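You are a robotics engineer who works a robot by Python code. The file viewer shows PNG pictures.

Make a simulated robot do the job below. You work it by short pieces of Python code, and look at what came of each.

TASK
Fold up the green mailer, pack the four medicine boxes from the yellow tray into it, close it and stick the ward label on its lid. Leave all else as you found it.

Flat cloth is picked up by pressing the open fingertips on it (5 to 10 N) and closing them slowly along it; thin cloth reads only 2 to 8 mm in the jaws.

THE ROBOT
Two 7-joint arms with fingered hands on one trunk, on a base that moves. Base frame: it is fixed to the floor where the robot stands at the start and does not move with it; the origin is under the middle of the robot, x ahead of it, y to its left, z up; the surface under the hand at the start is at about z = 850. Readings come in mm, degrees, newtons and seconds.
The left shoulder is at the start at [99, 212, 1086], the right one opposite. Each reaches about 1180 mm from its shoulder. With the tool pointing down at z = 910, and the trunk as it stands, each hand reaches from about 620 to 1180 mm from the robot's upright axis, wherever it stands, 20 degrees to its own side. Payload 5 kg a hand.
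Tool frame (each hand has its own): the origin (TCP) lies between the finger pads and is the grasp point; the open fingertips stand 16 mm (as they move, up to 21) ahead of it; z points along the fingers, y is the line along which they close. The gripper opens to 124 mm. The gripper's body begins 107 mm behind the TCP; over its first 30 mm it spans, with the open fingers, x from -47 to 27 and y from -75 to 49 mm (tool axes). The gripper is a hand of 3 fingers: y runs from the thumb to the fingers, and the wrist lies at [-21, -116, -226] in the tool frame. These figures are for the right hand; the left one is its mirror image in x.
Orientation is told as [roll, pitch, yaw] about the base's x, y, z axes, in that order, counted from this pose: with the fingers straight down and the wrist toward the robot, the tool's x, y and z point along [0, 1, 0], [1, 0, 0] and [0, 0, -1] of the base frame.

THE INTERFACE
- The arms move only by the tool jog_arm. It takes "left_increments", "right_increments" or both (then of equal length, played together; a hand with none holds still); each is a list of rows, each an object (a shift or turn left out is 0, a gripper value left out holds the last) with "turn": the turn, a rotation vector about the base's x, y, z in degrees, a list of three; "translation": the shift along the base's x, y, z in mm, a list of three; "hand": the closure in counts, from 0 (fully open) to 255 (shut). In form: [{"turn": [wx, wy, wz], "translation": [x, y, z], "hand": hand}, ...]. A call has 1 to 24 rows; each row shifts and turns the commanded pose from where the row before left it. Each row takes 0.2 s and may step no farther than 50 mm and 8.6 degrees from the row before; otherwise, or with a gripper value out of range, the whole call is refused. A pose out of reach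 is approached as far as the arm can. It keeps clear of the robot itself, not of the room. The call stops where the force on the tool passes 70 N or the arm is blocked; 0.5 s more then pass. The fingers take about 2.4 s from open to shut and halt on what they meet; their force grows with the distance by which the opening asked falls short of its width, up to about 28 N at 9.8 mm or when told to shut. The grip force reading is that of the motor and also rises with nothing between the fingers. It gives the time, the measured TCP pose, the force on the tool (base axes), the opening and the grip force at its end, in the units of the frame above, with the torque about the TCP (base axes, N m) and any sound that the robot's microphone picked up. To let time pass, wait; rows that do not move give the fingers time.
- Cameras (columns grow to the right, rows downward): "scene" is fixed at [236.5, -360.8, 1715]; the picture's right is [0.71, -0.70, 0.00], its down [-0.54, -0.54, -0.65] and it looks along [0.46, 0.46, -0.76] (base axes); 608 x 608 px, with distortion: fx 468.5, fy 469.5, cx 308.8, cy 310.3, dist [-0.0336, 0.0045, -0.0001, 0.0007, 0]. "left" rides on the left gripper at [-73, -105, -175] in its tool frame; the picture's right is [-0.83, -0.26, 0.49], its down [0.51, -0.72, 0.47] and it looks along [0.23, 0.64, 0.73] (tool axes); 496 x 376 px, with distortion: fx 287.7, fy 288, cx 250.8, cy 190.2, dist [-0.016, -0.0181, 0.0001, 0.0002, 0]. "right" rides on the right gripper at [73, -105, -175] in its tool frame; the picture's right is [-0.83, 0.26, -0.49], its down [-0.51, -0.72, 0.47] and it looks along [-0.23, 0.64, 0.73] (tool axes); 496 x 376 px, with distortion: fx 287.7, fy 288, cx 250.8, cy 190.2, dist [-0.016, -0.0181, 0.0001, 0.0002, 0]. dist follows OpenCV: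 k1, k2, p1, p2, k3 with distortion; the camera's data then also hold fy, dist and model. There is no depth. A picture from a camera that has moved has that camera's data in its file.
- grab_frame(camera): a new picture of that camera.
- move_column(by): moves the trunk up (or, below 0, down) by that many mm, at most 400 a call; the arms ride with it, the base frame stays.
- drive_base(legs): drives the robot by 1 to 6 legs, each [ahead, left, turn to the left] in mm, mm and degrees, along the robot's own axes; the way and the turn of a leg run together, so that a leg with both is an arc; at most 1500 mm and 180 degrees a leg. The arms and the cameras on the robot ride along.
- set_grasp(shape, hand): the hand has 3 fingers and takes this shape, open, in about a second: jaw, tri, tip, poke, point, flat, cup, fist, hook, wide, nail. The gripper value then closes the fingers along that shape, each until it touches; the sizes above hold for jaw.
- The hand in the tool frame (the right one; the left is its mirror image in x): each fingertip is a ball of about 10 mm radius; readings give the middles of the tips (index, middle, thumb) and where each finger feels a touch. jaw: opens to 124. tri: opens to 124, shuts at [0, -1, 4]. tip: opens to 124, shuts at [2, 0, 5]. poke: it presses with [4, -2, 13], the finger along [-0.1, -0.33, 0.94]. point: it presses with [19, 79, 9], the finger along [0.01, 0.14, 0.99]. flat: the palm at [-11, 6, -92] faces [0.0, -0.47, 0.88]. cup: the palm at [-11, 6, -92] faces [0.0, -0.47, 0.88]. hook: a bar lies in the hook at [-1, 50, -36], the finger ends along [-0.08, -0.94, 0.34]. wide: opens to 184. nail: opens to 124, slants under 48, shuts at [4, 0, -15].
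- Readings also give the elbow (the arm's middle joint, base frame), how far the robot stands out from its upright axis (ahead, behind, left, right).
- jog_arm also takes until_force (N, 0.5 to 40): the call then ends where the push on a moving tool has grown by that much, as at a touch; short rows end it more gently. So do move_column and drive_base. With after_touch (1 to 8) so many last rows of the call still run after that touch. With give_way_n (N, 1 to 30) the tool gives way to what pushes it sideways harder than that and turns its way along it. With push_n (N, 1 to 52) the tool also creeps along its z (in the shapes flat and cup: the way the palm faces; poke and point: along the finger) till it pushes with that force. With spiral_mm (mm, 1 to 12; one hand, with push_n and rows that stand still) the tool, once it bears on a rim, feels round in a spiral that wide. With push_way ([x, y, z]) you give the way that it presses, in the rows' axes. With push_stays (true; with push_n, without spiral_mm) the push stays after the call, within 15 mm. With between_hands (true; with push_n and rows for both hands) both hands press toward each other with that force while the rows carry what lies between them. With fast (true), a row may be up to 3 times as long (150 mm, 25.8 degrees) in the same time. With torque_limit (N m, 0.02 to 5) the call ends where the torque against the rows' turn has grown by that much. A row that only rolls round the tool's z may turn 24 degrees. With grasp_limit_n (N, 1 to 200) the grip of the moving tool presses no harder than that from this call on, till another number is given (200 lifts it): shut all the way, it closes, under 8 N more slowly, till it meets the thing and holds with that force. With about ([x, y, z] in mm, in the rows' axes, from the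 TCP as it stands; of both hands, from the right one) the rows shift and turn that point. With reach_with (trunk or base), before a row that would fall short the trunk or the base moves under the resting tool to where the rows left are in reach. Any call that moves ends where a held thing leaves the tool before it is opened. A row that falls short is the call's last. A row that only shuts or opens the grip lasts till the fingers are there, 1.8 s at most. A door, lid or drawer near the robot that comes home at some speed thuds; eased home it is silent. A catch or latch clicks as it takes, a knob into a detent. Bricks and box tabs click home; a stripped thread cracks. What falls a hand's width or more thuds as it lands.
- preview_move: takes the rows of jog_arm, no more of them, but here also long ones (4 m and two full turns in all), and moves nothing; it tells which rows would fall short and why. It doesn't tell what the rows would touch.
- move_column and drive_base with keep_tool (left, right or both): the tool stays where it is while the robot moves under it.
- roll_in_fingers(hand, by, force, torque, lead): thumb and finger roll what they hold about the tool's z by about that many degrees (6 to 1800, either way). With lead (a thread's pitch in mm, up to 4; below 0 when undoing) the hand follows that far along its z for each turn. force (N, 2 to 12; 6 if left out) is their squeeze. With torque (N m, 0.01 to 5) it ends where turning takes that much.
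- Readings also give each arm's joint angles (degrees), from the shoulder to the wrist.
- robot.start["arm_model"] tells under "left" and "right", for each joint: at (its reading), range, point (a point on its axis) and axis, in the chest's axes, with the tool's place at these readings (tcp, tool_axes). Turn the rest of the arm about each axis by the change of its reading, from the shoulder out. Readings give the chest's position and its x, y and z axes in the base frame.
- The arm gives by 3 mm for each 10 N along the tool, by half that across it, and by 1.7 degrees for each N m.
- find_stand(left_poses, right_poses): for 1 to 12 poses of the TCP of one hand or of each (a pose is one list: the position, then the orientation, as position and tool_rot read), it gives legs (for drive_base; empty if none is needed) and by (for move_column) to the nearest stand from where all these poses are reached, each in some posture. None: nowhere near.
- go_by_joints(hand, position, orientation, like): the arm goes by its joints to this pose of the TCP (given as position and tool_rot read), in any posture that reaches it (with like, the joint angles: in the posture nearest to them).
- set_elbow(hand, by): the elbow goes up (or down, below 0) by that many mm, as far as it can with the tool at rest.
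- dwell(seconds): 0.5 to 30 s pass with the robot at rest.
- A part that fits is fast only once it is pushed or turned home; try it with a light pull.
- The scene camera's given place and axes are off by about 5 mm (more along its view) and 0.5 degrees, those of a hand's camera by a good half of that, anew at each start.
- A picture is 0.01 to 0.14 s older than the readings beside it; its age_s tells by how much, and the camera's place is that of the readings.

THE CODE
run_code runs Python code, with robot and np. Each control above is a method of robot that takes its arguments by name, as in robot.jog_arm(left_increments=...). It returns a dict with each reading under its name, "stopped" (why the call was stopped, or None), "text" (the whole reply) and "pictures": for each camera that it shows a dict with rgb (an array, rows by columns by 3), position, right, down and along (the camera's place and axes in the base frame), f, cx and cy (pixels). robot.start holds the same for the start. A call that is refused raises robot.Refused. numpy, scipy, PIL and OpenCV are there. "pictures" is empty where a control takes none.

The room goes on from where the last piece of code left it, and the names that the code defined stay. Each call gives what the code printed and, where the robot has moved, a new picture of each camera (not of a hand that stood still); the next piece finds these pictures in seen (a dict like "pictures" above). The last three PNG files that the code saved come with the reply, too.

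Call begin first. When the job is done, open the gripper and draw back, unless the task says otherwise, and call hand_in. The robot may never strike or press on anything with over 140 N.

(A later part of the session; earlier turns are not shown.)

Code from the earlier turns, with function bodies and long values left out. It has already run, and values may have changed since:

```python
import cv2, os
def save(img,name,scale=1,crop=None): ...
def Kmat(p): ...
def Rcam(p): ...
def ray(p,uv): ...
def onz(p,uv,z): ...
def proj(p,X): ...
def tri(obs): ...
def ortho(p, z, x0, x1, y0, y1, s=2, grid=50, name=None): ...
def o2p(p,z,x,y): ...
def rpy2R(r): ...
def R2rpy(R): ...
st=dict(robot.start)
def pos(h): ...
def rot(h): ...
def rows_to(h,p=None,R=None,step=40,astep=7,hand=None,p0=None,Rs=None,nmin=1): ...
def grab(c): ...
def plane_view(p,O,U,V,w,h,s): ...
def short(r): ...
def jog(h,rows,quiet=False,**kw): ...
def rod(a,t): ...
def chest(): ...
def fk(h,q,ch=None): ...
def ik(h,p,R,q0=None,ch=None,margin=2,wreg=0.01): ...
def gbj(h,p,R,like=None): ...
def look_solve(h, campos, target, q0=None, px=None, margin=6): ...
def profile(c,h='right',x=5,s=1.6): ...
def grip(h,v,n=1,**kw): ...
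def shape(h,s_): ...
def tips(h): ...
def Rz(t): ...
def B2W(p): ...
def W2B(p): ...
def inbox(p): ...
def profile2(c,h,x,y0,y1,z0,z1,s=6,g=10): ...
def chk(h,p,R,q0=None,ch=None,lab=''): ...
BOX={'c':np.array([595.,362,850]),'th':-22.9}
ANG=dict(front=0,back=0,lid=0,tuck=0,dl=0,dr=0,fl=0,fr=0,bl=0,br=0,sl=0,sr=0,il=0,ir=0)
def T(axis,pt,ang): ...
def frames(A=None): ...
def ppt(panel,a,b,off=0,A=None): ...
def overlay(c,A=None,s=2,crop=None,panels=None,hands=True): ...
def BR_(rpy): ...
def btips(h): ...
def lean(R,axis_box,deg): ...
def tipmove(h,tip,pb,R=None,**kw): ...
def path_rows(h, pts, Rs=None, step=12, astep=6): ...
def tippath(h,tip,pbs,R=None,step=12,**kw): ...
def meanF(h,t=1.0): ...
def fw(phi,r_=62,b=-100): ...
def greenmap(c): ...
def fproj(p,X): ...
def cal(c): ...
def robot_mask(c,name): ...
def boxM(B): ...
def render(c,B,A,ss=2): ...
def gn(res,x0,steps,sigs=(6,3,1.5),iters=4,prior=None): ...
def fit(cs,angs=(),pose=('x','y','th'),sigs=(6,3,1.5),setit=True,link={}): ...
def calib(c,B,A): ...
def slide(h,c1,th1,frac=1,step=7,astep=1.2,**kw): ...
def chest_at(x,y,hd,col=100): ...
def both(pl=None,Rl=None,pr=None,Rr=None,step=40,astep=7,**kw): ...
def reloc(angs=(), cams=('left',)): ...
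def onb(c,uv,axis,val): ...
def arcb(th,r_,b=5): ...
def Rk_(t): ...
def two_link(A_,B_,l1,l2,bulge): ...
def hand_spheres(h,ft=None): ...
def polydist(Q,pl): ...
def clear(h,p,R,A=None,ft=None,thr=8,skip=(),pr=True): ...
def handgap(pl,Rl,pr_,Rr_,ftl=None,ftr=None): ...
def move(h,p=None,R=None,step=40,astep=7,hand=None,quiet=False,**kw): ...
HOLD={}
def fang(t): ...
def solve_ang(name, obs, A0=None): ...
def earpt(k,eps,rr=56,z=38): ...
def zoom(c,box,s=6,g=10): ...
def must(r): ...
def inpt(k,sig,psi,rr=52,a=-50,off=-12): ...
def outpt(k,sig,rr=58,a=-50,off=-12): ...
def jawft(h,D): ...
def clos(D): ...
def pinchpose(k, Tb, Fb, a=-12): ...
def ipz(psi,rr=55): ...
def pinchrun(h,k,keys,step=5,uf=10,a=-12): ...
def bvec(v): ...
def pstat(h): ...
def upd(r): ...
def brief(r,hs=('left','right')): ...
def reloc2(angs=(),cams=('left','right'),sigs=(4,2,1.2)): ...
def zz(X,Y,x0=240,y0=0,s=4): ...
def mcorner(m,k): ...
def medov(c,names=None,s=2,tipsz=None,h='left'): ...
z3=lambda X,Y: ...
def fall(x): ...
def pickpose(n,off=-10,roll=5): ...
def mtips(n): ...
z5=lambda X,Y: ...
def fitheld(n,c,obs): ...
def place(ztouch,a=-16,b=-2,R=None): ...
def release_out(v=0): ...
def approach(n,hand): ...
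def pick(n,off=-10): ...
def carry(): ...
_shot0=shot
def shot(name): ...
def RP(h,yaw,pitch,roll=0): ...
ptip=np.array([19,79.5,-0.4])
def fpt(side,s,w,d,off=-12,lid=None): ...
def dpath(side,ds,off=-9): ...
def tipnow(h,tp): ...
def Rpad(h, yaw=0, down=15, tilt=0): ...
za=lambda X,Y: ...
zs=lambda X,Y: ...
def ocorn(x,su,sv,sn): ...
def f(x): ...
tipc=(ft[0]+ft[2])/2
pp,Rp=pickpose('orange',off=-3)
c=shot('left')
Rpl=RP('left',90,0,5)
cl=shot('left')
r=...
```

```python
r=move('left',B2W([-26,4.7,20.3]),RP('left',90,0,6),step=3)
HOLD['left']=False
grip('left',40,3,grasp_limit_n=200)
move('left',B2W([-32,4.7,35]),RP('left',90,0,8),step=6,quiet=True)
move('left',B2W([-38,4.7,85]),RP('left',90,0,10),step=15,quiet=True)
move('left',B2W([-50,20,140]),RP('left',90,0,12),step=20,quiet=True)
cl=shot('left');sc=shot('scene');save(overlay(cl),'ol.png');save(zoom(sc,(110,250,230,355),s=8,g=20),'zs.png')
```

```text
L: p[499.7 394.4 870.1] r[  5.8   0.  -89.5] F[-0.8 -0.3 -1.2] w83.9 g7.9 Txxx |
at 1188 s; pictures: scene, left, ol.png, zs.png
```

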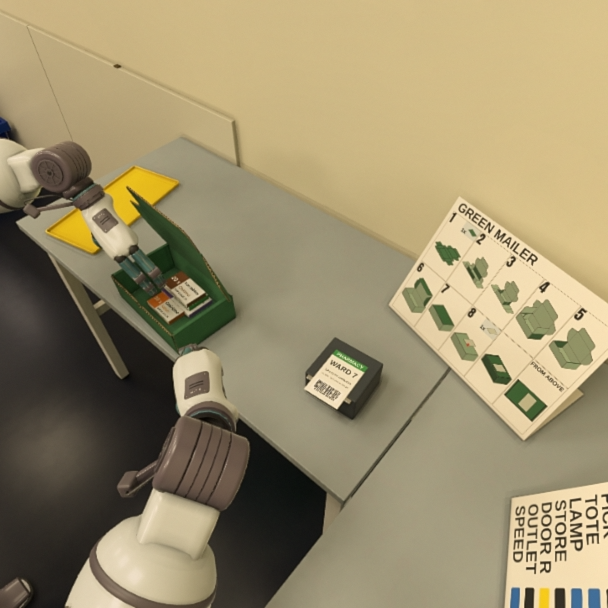

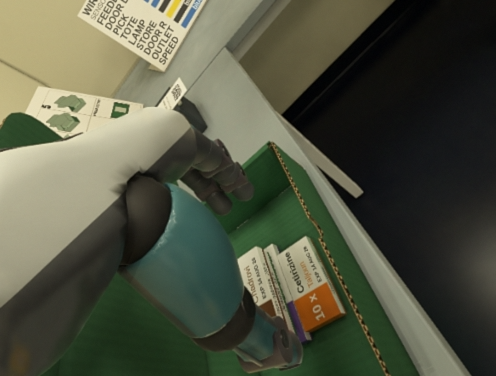

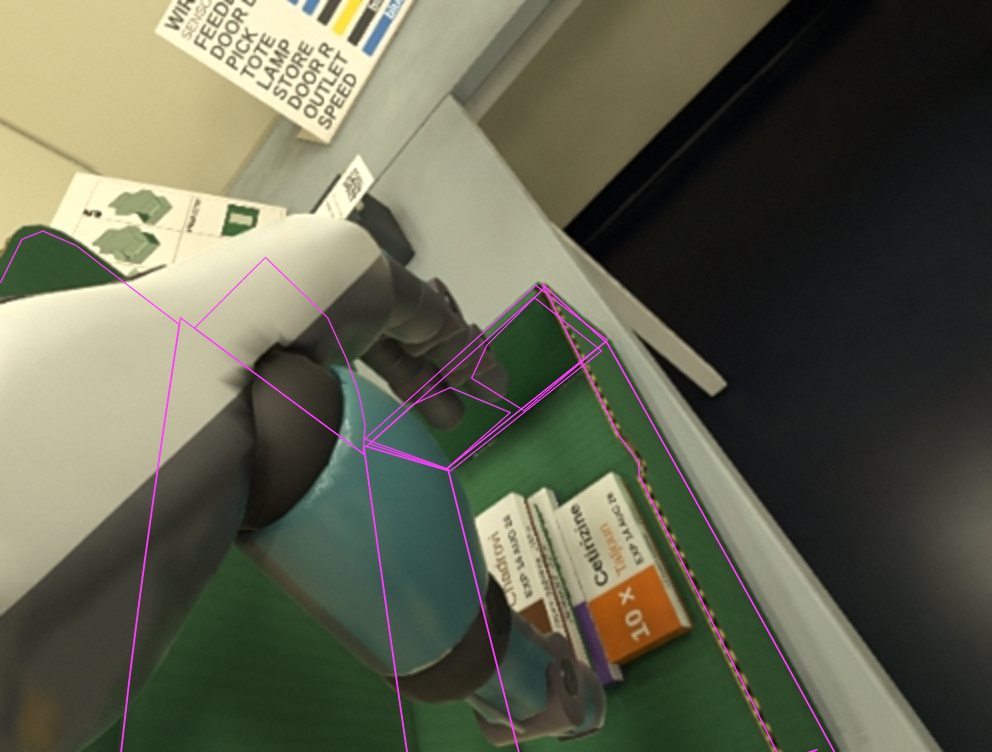

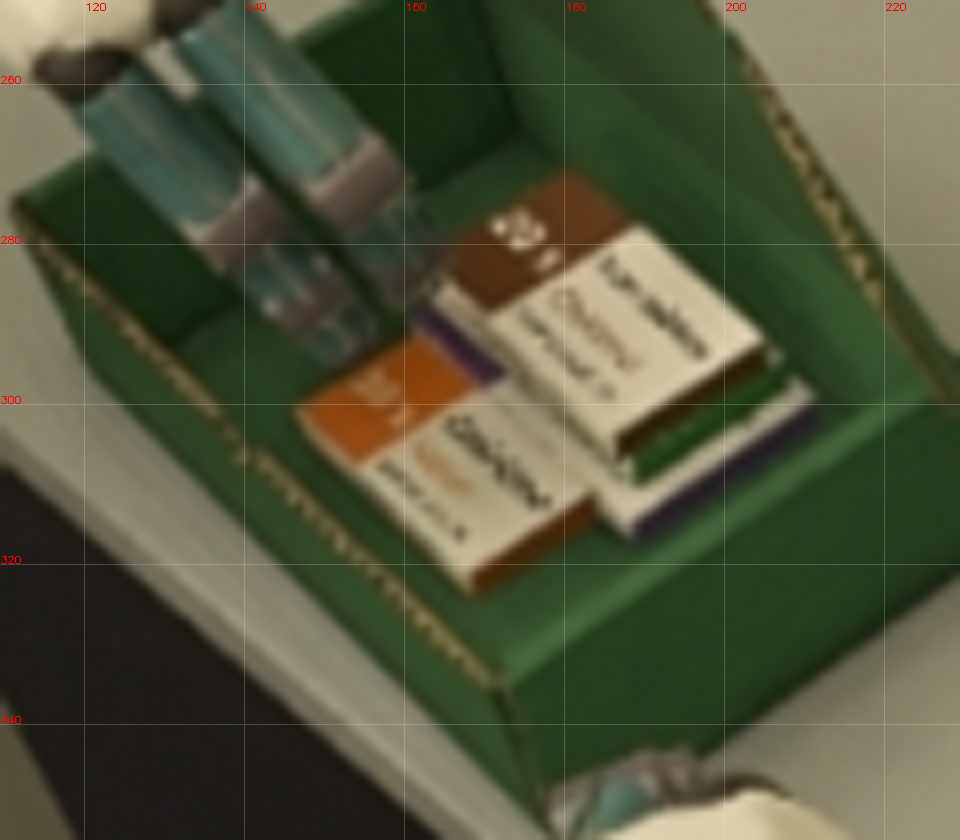

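```python
def shot(name):
    c=_shot0(name)
    X=np.array([B2W([a,b,z]) for a in(-2,75) for b in(-54,70) for z in(3,46)]+[B2W([-50,b,z]) for b in(-43,56) for z in(3,18)])
    Xc=(X-c['position'])@Rcam(c).T
    if (Xc[:,2]>20).all() and (np.hypot(Xc[:,0],Xc[:,1])<1.5*Xc[:,2]).all():
        hull=cv2.convexHull(proj(c,X).astype(np.float32)).astype(np.int32);mk=np.ones(c['mask'].shape,np.uint8);cv2.fillConvexPoly(mk,hull,0);c['mask']=c['mask']*mk
    return c
BOX['c'][:2]=[525.6,391];BOX['th']=0.6;ANG['lid']=21;ANG['dr']=18
def seat(h,a=-18,b=6,lean=16,F=22):
    R=RP(h,90,0,lean)
    move(h,B2W([a-32,b,115]),R,step=30,quiet=True,hand=0)
    move(h,B2W([a-10,b,60]),R,step=20,quiet=True)
    move(h,B2W([a,b,30]),R,step=12,quiet=True)
    r=move(h,B2W([a,b,12]),R,step=3,until_force=4,quiet=True)
    assert W2B(pos(h))[2]<22
    r=jog(h,[{}]*8,push_n=F,push_way=[0,0,-1],push_stays=True)
    print(btips(h).round(1).tolist(),st.get(h+'_touch'))
seat('left')
def lidpt(r_,b,phi,off):
    A={'lid':180-ANG['back']-phi}
    return ppt('lid',156+r_,b,off,A)
Rq=RP('right',25,-48)
q=st['right_joint angles']
for phi,off in ((66,30),(72,12),(90,12),(104,10)):
    pb=lidpt(198,-72,phi,off);P=B2W(pb)-Rq@ptip
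    q=chk('right',P,Rq,q0=q);clear('right',P,Rq,A={'lid':180-ANG['back']-max(phi,72)},thr=12);print(pb,handgap(pos('left'),rot('left'),P,Rq))
```

```text
L: p[507.6 395.  867.6] r[ 16.3  -0.3 -89.4] F[ 0.9 -0.6  1.9] w118.0 g0.1 Tx-- |  STOP:stopped in row 6 (left hand): the force on the tool changed by as much as was asked; the c
L: p[505.4 396.2 864. ] r[ 16.3  -1.  -89.4] F[ 1.   5.  21.8] w115.4 g0.1 Tx-x | 
[[-26.4, -66.1, 9.3], [-3.6, -65.9, 14.7], [-19.7, 79.1, 11.0]] [[-13.8, 77.4, 10.3], None, [-3.4, -80.9, 10.1]]
 right [ 462.7  278.8 1037.7] [  0.  -48.   25.6] q [ 42.   5.  -2. 120.  30. -53. -16.] err 0.0 0.0 elb [-81. 116. 811.] wr [ 251.  154. 1102.]
right [ -64. -112.  188.] {}
[-24.2 -72.  247. ] (100, 'palm', 'indexT')
 right [ 498.   279.1 1053.6] [  0.  -48.   25.6] q [ 46.   5.  -2. 115.  31. -53. -16.] err 0.0 0.0 elb [-45. 117. 826.] wr [ 286.  154. 1118.]
right [ -29. -112.  204.] {'tuck:indexT': 0}
[ 11.2 -72.  263. ] (112, 'palm', 'thumbT')
 right [ 558.6  279.8 1067. ] [  0.  -48.   25.6] q [ 53.   5.  -2. 106.  32. -52. -17.] err 0.0 0.0 elb [  4. 119. 853.] wr [ 347.  155. 1132.]
right [  32. -112.  217.] {'tuck:indexT': 0}
[ 71.8 -72.  276.4] (111, 'palm', 'thumb')
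 right [ 608.8  280.3 1063.5] [  0.  -48.   25.6] q [ 58.   5.  -3.  98.  34. -48. -20.] err 0.0 0.0 elb [ 36. 120. 874.] wr [ 397.  155. 1128.]
right [  82. -112.  214.] {'tuck:indexT': -3}
[122.  -72.  272.9] (115, 'palm', 'thumb')
at 1195 s; pictures: scene, left
```

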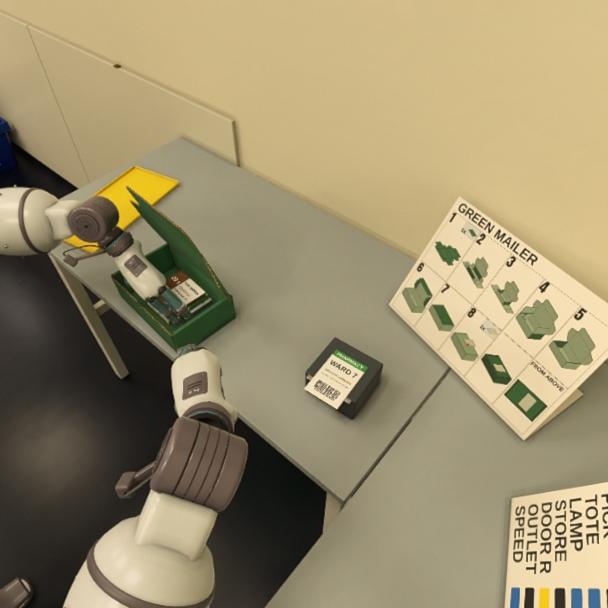

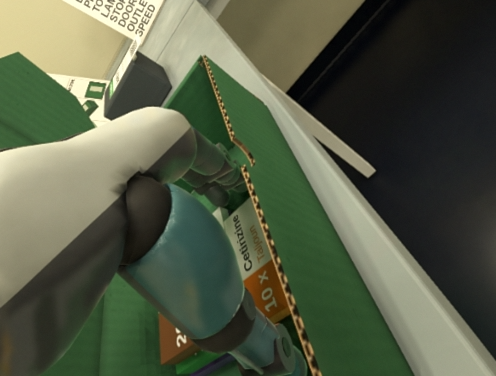

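```python
tipmove('right',ptip,[-70,-150,255],Rq,step=30,quiet=True)
tipmove('right',ptip,lidpt(198,-72,66,30),Rq,step=25)
for phi in (85,104):
    pts=[lidpt(198,-72,p_,11) for p_ in np.arange(phi-15,phi+.1,5)]
    r=tippath('right',ptip,pts,Rq,step=12,quiet=True)
    print(phi,meanF('right'),st.get('right_touch'))
tipmove('right',ptip,[20,-90,280],Rq,step=12,quiet=True)
tipmove('right',ptip,[-50,-220,230],Rq,step=25)
ANG['lid']=2
cr=shot('right');sc=shot('scene');cl=shot('left')
fit([cr,sc,cl],['lid','dr','tuck'],pose=(),sigs=(6,3,1.5))
save(overlay(cr),'or.png');save(overlay(sc,s=4,crop=(90,160,290,360)),'os.png');save(overlay(cl),'ol.png')
print(st['right_joint angles'],st['right_elbow'])
```

```text
R: p[ 462.8  281.  1037.4] r[ -0.2 -47.9  25.9] F[-0.5  0.  -0.7] w0.1 g0.1 | 
85 [-0.7 -0.   0.2] [[14.0, 87.0, 8.2], None, None]
104 [-0.6 -0.2  0.2] [[13.7, 84.7, 8.3], None, None]
R: p[ 438.3  128.7 1022.3] r[ -0.2 -48.   25.8] F[ 0.3  0.2 -0.4] w118.9 g0.0 | 
fit {'lid': -5.7, 'dr': 20.5, 'tuck': 5.0} 2402.4
[34.4, 30.7, 1.9, 119.8, 48.9, -40.4, -9.6] [-139.8, -91.9, 856.9]
at 1213 s; pictures: scene, right, left, or.png, os.png, ol.png
```

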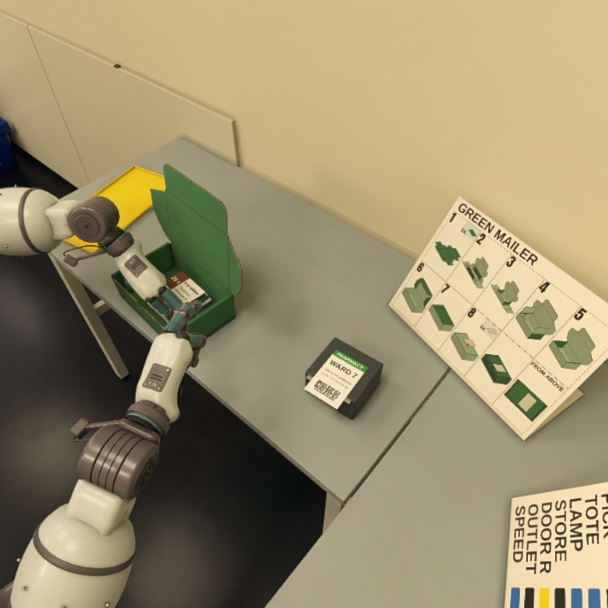

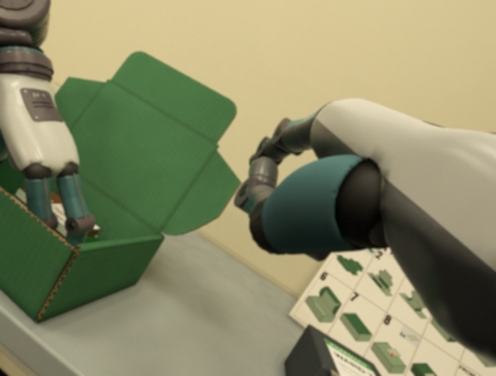

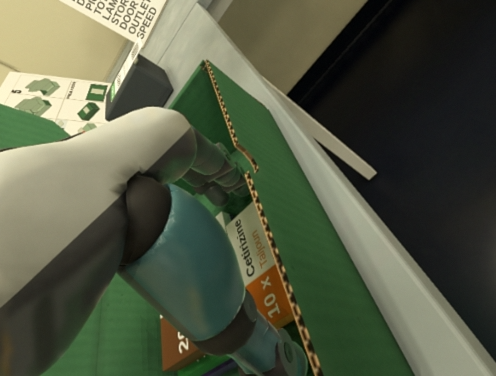

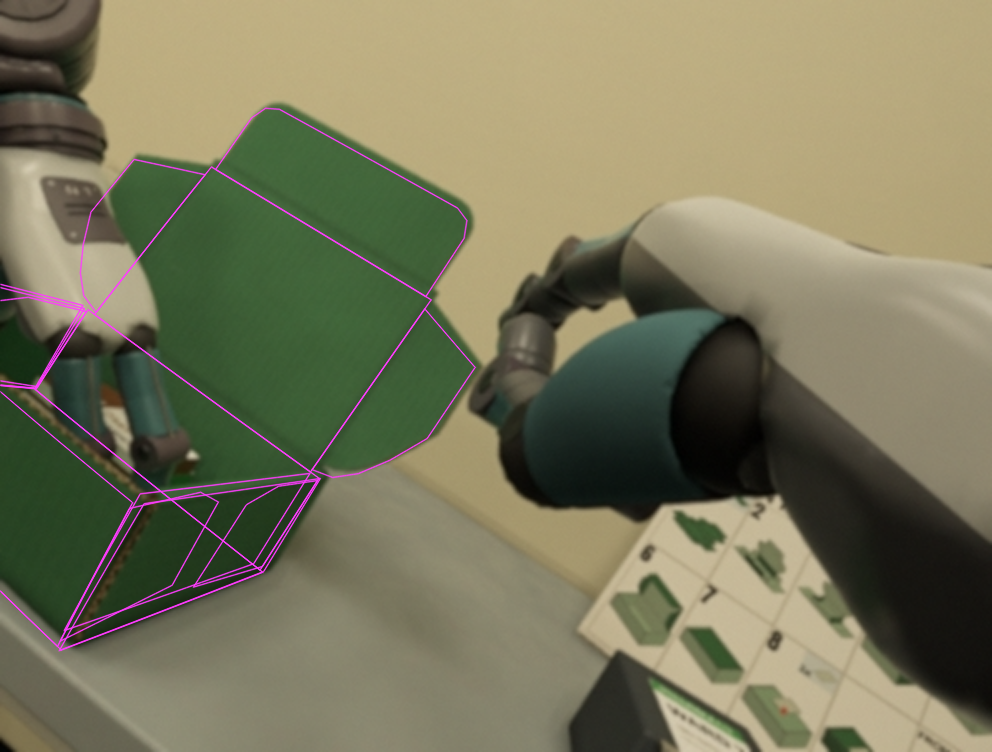

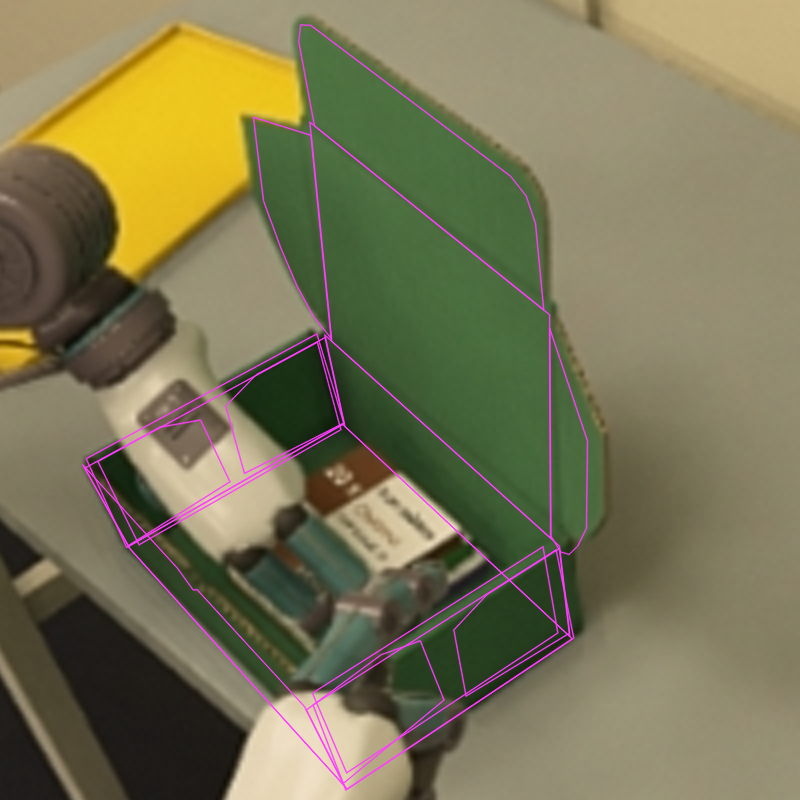

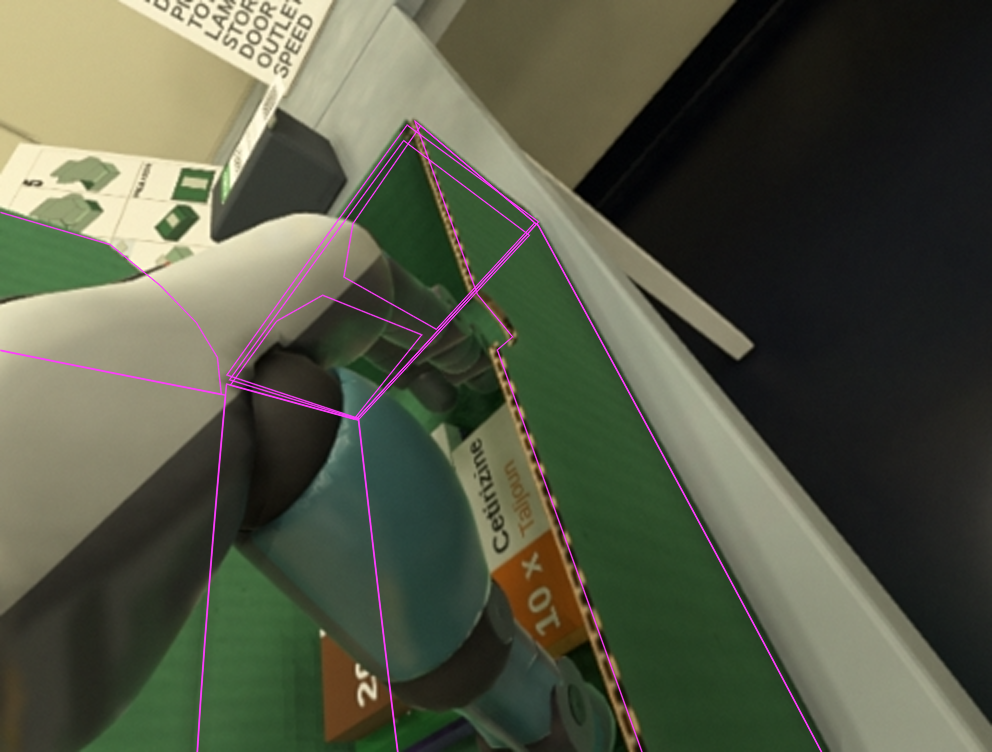

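```python
ANG['tuck']=2;ANG['lid']=-5;ANG['dr']=18
def edgepath(h,ds,R,phi=96,s=97,dl=2.0,ext=15):
    side='r' if h=='right' else 'l';sg=-1 if h=='right' else 1
    lid=180-ANG['back']-phi;Rb=Rz(BOX['th']).T@R
    f=Rb@np.array([0,.14,.99]);hh=np.array([f[0],f[1],0]);hh/=np.linalg.norm(hh);n=-sg*np.array([-hh[1],hh[0],0]);yaw=abs(np.degrees(np.arctan2(hh[1],hh[0])))
    out=[]
    for d in ds:
        if d<90-yaw: out.append(fpt(side,s,68.5,d,0,lid)+ext*f-(11.5-dl)*n)
        else:
            p=fpt(side,s,68.5-ext*np.hypot(f[0],f[1]),d,-11.5+dl,lid);p[2]+=ext*f[2];out.append(p)
    return out
pts=edgepath('right',[15,25,35,45,55,65,75,85,95,102],Rq);print(np.array(pts))
for d,p in zip([15,25,35,45,55,65,75,85,95,102],pts): clear('right',B2W(p)-Rq@ptip,Rq,A={'dr':d,'lid':-2.5},thr=10)
print(handgap(pos('left'),rot('left'),B2W(pts[-1])-Rq@ptip,Rq))
tipmove('right',ptip,pts[0]+[0,-45,0],Rq,step=25,quiet=True)
tipmove('right',ptip,pts[0]+[2,-10,0],Rq,step=10,quiet=True)
for p in pts[:5]:
    r=tipmove('right',ptip,p,Rq,step=4,quiet=True)
    F=meanF('right',.5);print(F,btips('right')[0].round(1),st.get('right_touch'))
    if np.linalg.norm(F)>11: break
cr=shot('right');sc=shot('scene');cl=shot('left');ANG['dr']=52
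save(overlay(cr),'or.png');save(overlay(sc,s=4,crop=(90,160,290,360)),'os.png');save(overlay(cl),'ol.png')
```

```text
[[  91.6 -184.5  168.3]
 [  80.4 -180.4  169.5]
 [  70.1 -174.5  170.6]
 [  61.  -166.8  171.5]
 [  53.4 -157.6  172.3]
 [  47.4 -147.3  171.3]
 [  42.5 -138.7  171.8]
 [  39.2 -129.3  172.2]
 [  37.6 -119.6  172.4]
 [  37.4 -112.6  172.4]]
right [  52. -224.  109.] {'dr:indexT': 0}
right [  41. -220.  110.] {'dr:indexT': 0}
right [  30. -214.  111.] {'dr:indexT': 0}
right [  21. -206.  112.] {'dr:indexT': 0}
right [  14. -197.  113.] {'dr:indexT': 0}
right [   7. -187.  112.] {'dr:indexT': -1}
right [   3. -178.  112.] {'dr:indexT': -1}
right [  -1. -169.  113.] {'dr:indexT': -1}
right [  -2. -159.  113.] {'dr:indexT': -1}
right [  -2. -152.  113.] {'dr:indexT': -1}
(78, 'middle', 'thumbT')
[-0.6 -3.4  0.7] [  91.8 -186.1  167.5] [[26.2, 77.0, -15.0], None, None]
[-0.2 -2.3 -0. ] [  80.2 -181.8  168.2] [[27.5, 77.5, -15.6], None, None]
[-0.4 -3.3  1.4] [  68.2 -175.3  168.3] [[26.8, 78.7, -14.6], None, None]
[-0.8 -2.8  0.6] [  61.5 -166.   168.9] [[26.9, 78.8, -16.3], None, None]
[-0.4 -2.   1.1] [  52.4 -156.9  168.3] [[27.1, 77.4, -16.0], None, None]
at 1228 s; pictures: scene, right, or.png, os.png, ol.png
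```

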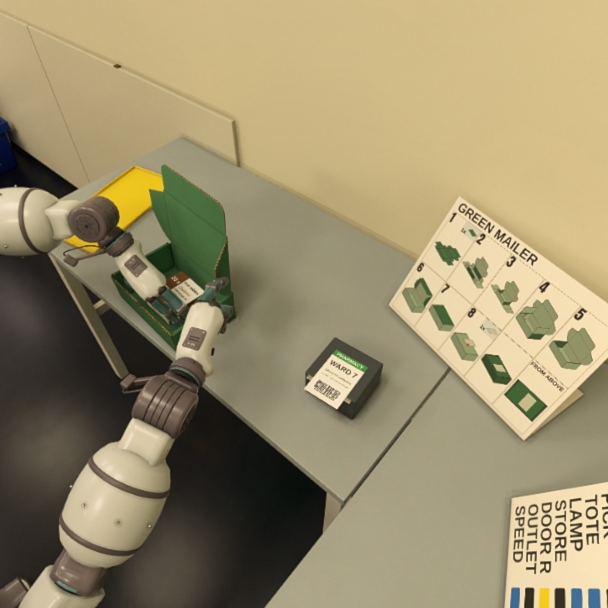

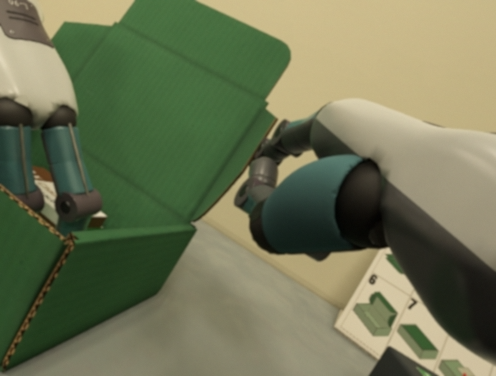

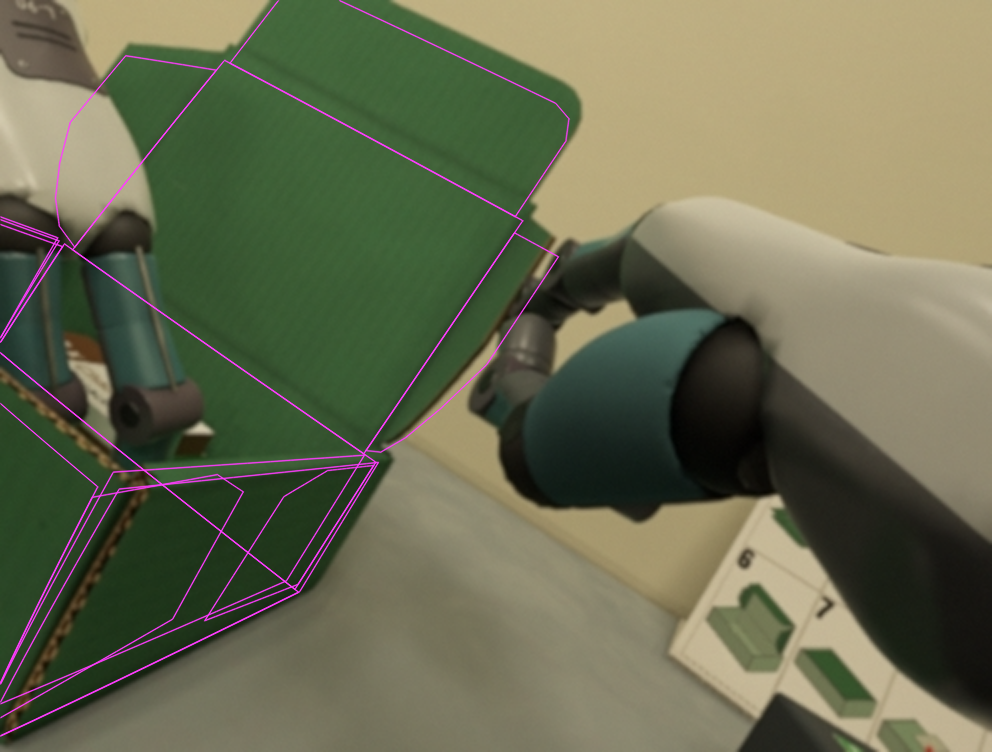

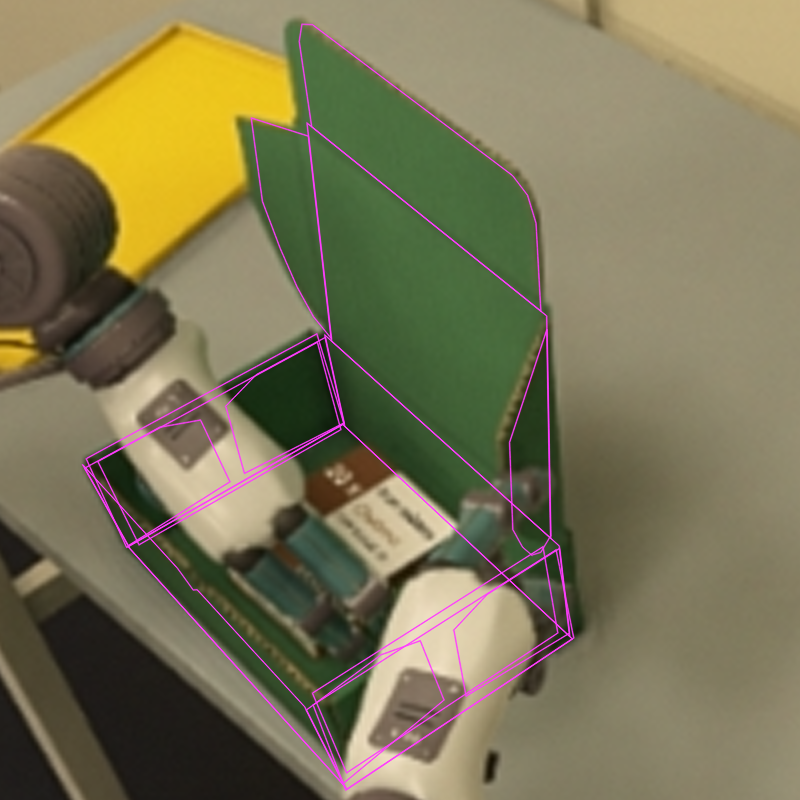

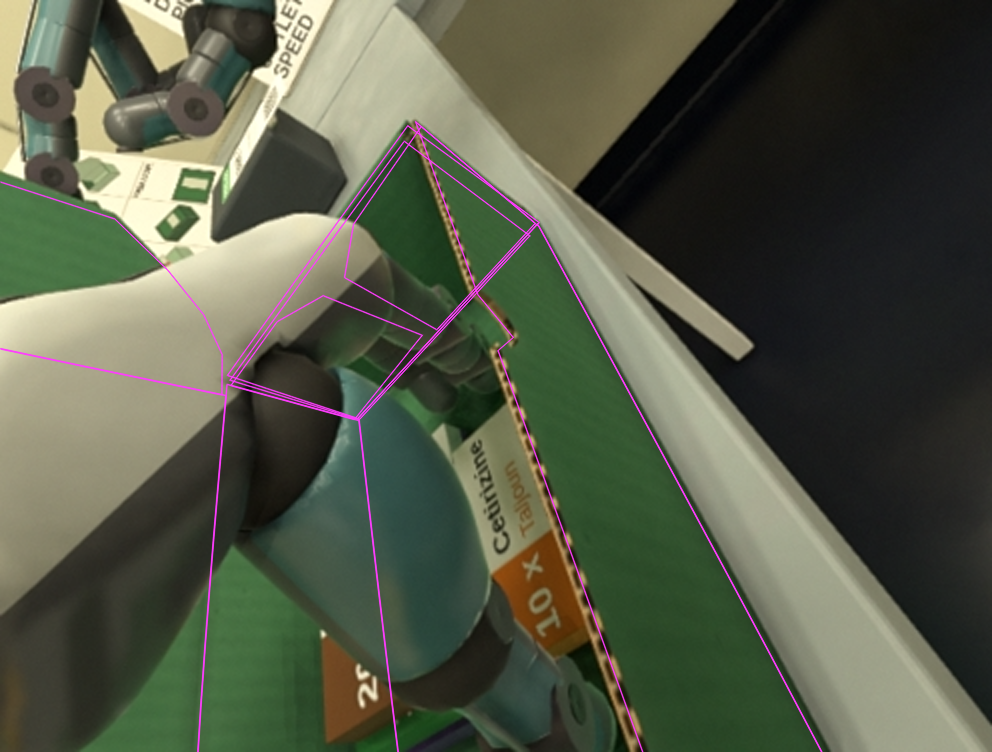

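```python
for p in pts[5:]:
    r=tipmove('right',ptip,p,Rq,step=4,quiet=True)
    F=meanF('right',.5);print(F,btips('right')[0].round(1),st.get('right_touch'))
    if np.linalg.norm(F)>11: break
sc1=shot('scene');cr1=shot('right');ANG['dr']=100
save(overlay(sc1,s=4,crop=(90,160,290,360)),'os1.png')
for p in (pts[-3],pts[-5],pts[-6]+[0,-15,0],pts[-6]+[-70,-60,30]): tipmove('right',ptip,p,Rq,step=12,quiet=True)
cr=shot('right');sc=shot('scene');ANG['dr']=75
save(overlay(cr),'or.png');save(overlay(sc,s=4,crop=(90,160,290,360)),'os.png')
```

```text
[ 0.1 -1.7 -0.3] [  45.9 -148.4  167.8] [[27.1, 77.7, -0.5], None, None]
[-0.  -1.5 -0.7] [  43.3 -138.8  171.8] [[26.4, 82.0, 4.8], None, None]
[ 0.9 -2.3 -0.6] [  37.9 -129.3  170.8] [[25.1, 85.0, 6.8], None, None]
[ 0.2 -1.9 -0.2] [  38.4 -121.2  172.2] [[25.2, 85.0, 6.5], None, None]
[-0.2 -1.6  0.2] [  36.8 -112.7  172.6] [[26.2, 86.0, 7.4], None, None]
at 1246 s; pictures: scene, right, os1.png, or.png, os.png
```

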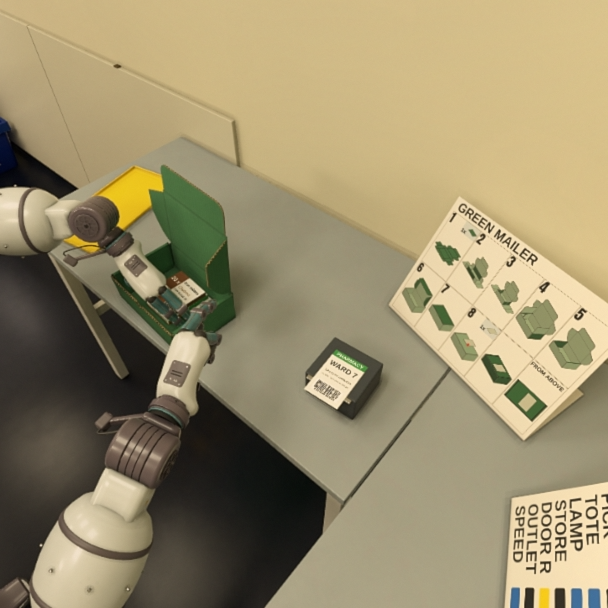

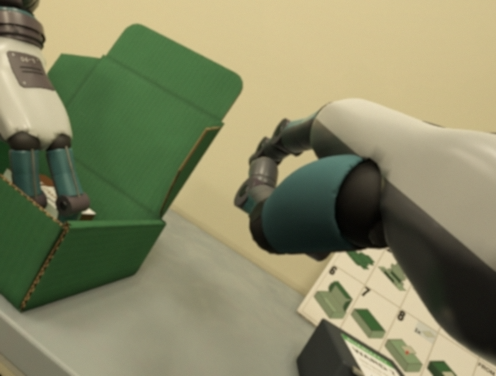

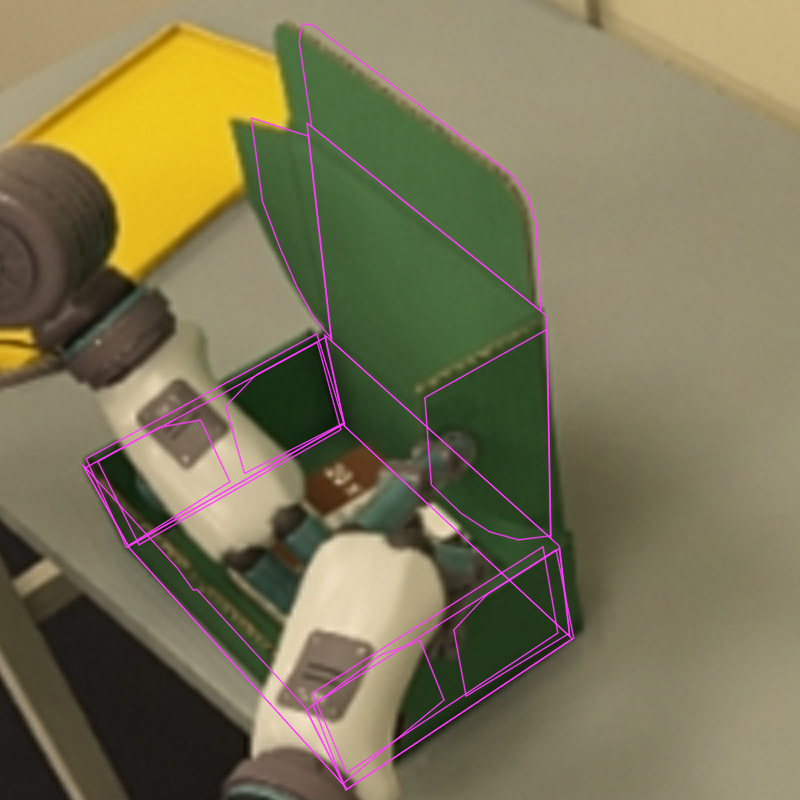

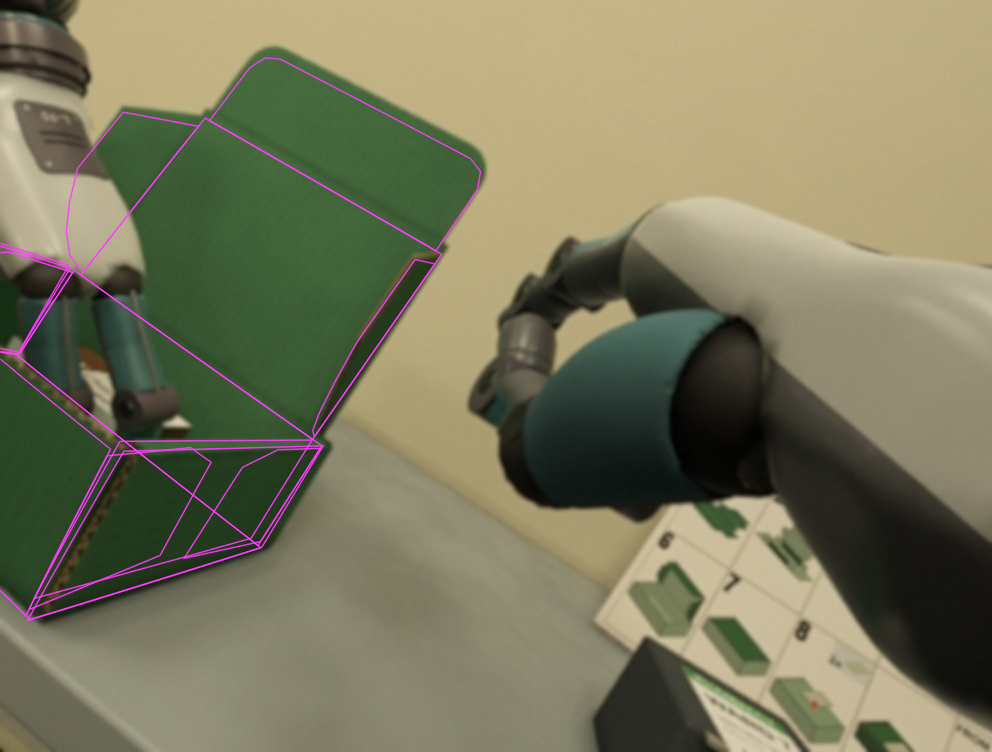

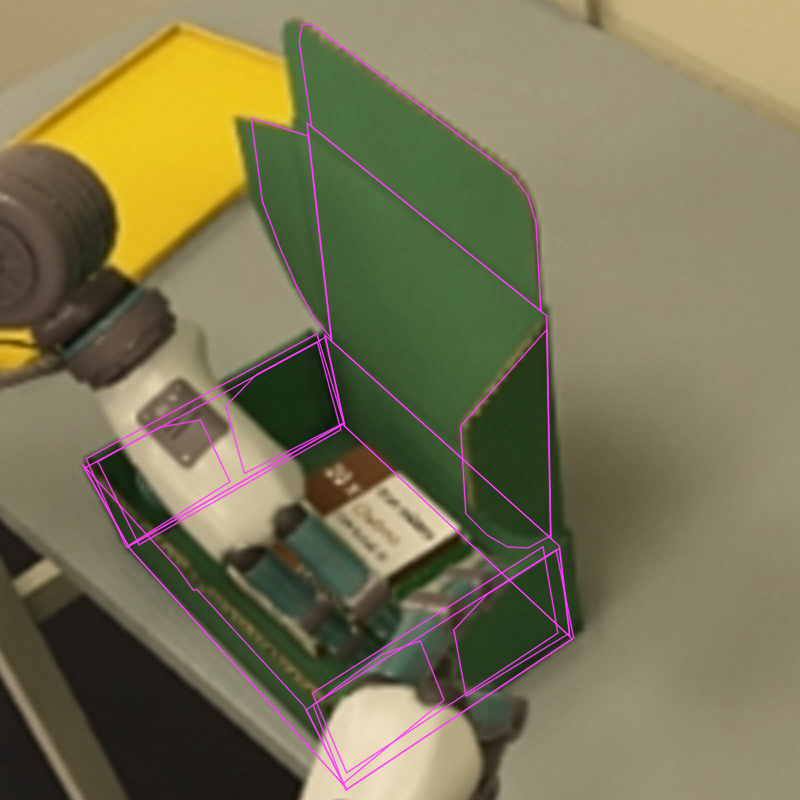

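```python
def unseat(h,lean=16):
    R=RP(h,90,0,lean);p=W2B(pos(h))
    move(h,B2W(p+[-2,0,14]),R,step=5,quiet=True)
    move(h,B2W([p[0]-12,p[1],70]),R,step=15,quiet=True)
    move(h,B2W([p[0]-40,p[1],125]),R,step=25,quiet=True)
unseat('left')
move('left',B2W([-110,280,190]),BR_([22,0,-78]),step=35,quiet=True)
ANG['dr']=75;ANG['lid']=-3
cl=shot('left');fit([cl],['lid'],sigs=(4,2,1.2));save(overlay(cl),'ol.png')
shape('left','point')
tipmove('right',ptip,[-120,-200,210],RP('right',50,-20,10),step=30,quiet=True)
shape('right','jaw')
Rh=RP('right',90,0,20)
for pb in [(-90,-120,140),(-50,10,115),(-28,10,60),(-18,10,18)]: clear('right',B2W(pb),Rh,thr=15)
move('right',B2W([-90,-120,140]),Rh,step=30)
seat('right',a=-16,b=10,lean=20)
print(st['right_joint angles'],st['right_elbow'])
```

```text
fit {'x': 526.4, 'y': 393.6, 'th': 1.4, 'lid': -2.1} 242.1
right [ -90. -120.  140.] {}
right [-50.  10. 115.] {}
right [-28.  10.  60.] {}
right [-18.  10.  18.] {'base:thumbT': 1, 'base:middleT': 4, 'base:indexT': -2, 'front:thumb': 9, 'table:thumbT': 4, 'table:middleT': 7, 'table:indexT': 1}
R: p[436.9 272.  988.8] r[-19.8   0.1  91.7] F[0.1 0.1 0.6] w116.2 g0.0 | 
R: p[509.8 405.2 868.4] r[-20.1  -0.2  91.4] F[-0.5 -0.2  0. ] w118.5 g0.1 Tx-- |  STOP:stopped in row 6 (right hand): the force on the tool changed by as much as was asked; the 
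R: p[509.3 404.9 865.7] r[-20.2  -1.2  91.4] F[ 0.  -0.1 22.8] w112.4 g0.2 Tx-x | 
[[-22.9, 83.2, 10.8], [-1.1, 83.9, 17.1], [-16.0, -60.4, 13.6]] [[13.1, 79.1, 10.9], None, [4.2, -81.6, 9.7]]
[73.6, 20.0, -43.8, 83.3, 64.0, -69.1, -57.3] [113.0, 18.2, 970.6]
at 1271 s; pictures: scene, right, left, ol.png
```

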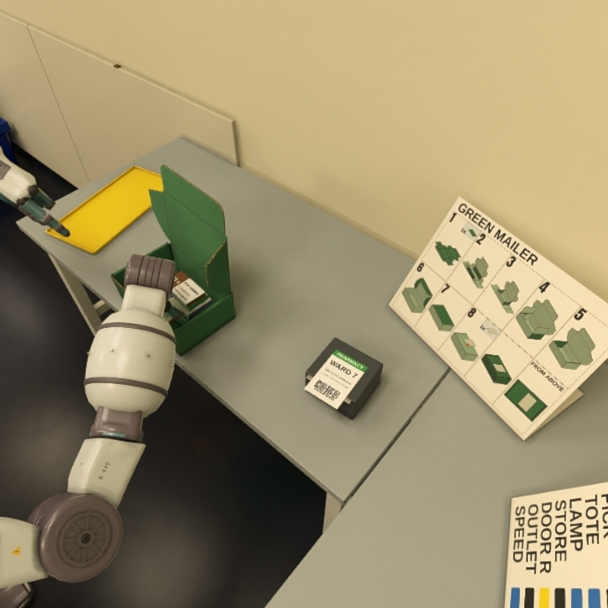

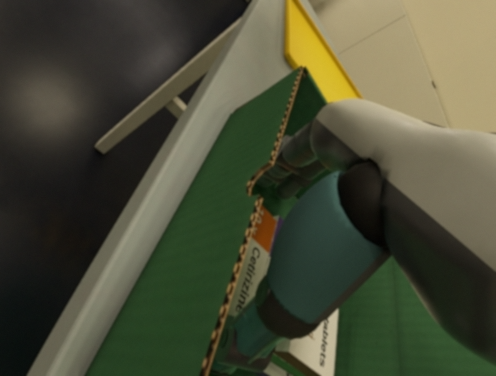

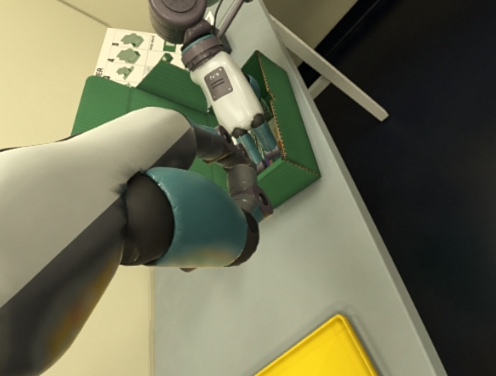

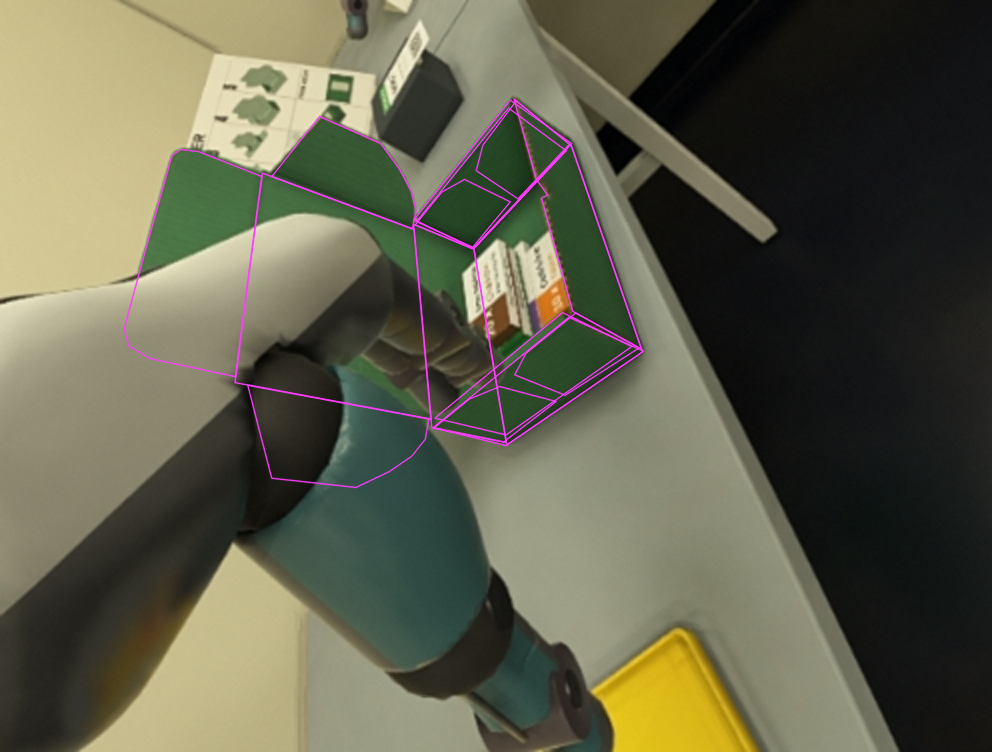

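```python
upd(robot.dwell(seconds=.5));print(st['left_fingertips'])
ptl=np.array([-19,79.5,-0.4])
RqL=RP('left',30,-48)
ds=[0,6,13,21,30,40,50,60,70,80,90,101]
ptsL=edgepath('left',ds,RqL,phi=94,dl=2.5,ext=19);print(np.array(ptsL))
q=st['left_joint angles']
for i in (0,5,11):
    P=B2W(ptsL[i])-RqL@ptl;q=chk('left',P,RqL,q0=q);clear('left',P,RqL,A={'dl':ds[i]},thr=10);print(handgap(P,RqL,pos('right'),rot('right')))
tipmove('left',ptl,[0,260,200],RqL,step=30,quiet=True)
tipmove('left',ptl,ptsL[0]+[2,35,0],RqL,step=25,quiet=True)
tipmove('left',ptl,ptsL[0]+[3,9,0],RqL,step=10,quiet=True)
for p in ptsL[:5]:
    r=tipmove('left',ptl,p,RqL,step=3,quiet=True)
    F=meanF('left',.5);print(F,btips('left')[0].round(1),st.get('left_touch'))
    if np.linalg.norm(F)>11: break
sc=shot('scene');cl=shot('left');ANG['dl']=30
save(overlay(sc,s=4,crop=(90,140,290,340)),'os.png');save(overlay(cl),'ol.png')
```

```text
[[-19.0, 78.1, 0.2], [13.8, -8.8, -69.0], [-22.3, 38.0, -33.0]]
[[108.7 183.4 164.5]
 [101.6 183.  165. ]
 [ 93.3 181.7 165.6]
 [ 84.2 178.9 166.2]
 [ 74.5 174.2 166.9]
 [ 64.8 167.4 167.6]
 [ 56.4 158.9 168.2]
 [ 49.5 149.2 167.4]
 [ 44.2 141.5 167.7]
 [ 40.3 133.  168. ]
 [ 37.9 124.  168.2]
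 [ 37.2 113.8 168.2]]
 left [593.2 621.6 955.2] [  0.  -48.  -28.6] q [ 67.  47. -46.  87.  85.  -8. -26.] err 0.0 0.0 elb [ -26.  916. 1018.] wr [ 388.  758. 1020.]
left [ 72. 226. 105.] {'dl:indexT': -2}
(142, 'thumb', 'middle')
 left [549.7 604.5 958.2] [  0.  -48.  -28.6] q [ 56.  45. -32.  96.  66. -15. -13.] err 0.0 0.0 elb [-64. 902. 969.] wr [ 345.  741. 1023.]
left [ 28. 210. 108.] {'dl:indexT': -2}
(124, 'thumbT', 'middle')
 left [523.5 550.3 958.9] [  0.  -48.  -28.6] q [ 50.  37. -25. 102.  50. -23.  -6.] err 0.0 0.0 elb [-77. 854. 915.] wr [ 318.  686. 1024.]
left [  1. 157. 109.] {'dl:indexT': -2}
(72, 'thumbT', 'middle')
[0.1 0.  0.2] [106.6 182.8 164.8] None
[ 0.  -0.1 -0.1] [103.2 183.7 163.5] None
[ 0.5  2.2 -0.1] [ 93.5 182.9 164. ] [[-25.8, 79.7, 3.3], None, None]
[ 1.   4.  -0.4] [ 80.6 183.2 163.2] [[-26.4, 80.0, 3.4], None, None]
[ 0.2  6.  -1.1] [ 73.3 175.1 166.3] [[-26.3, 80.5, 2.1], None, None]
at 1290 s; pictures: scene, left, os.png, ol.png
```

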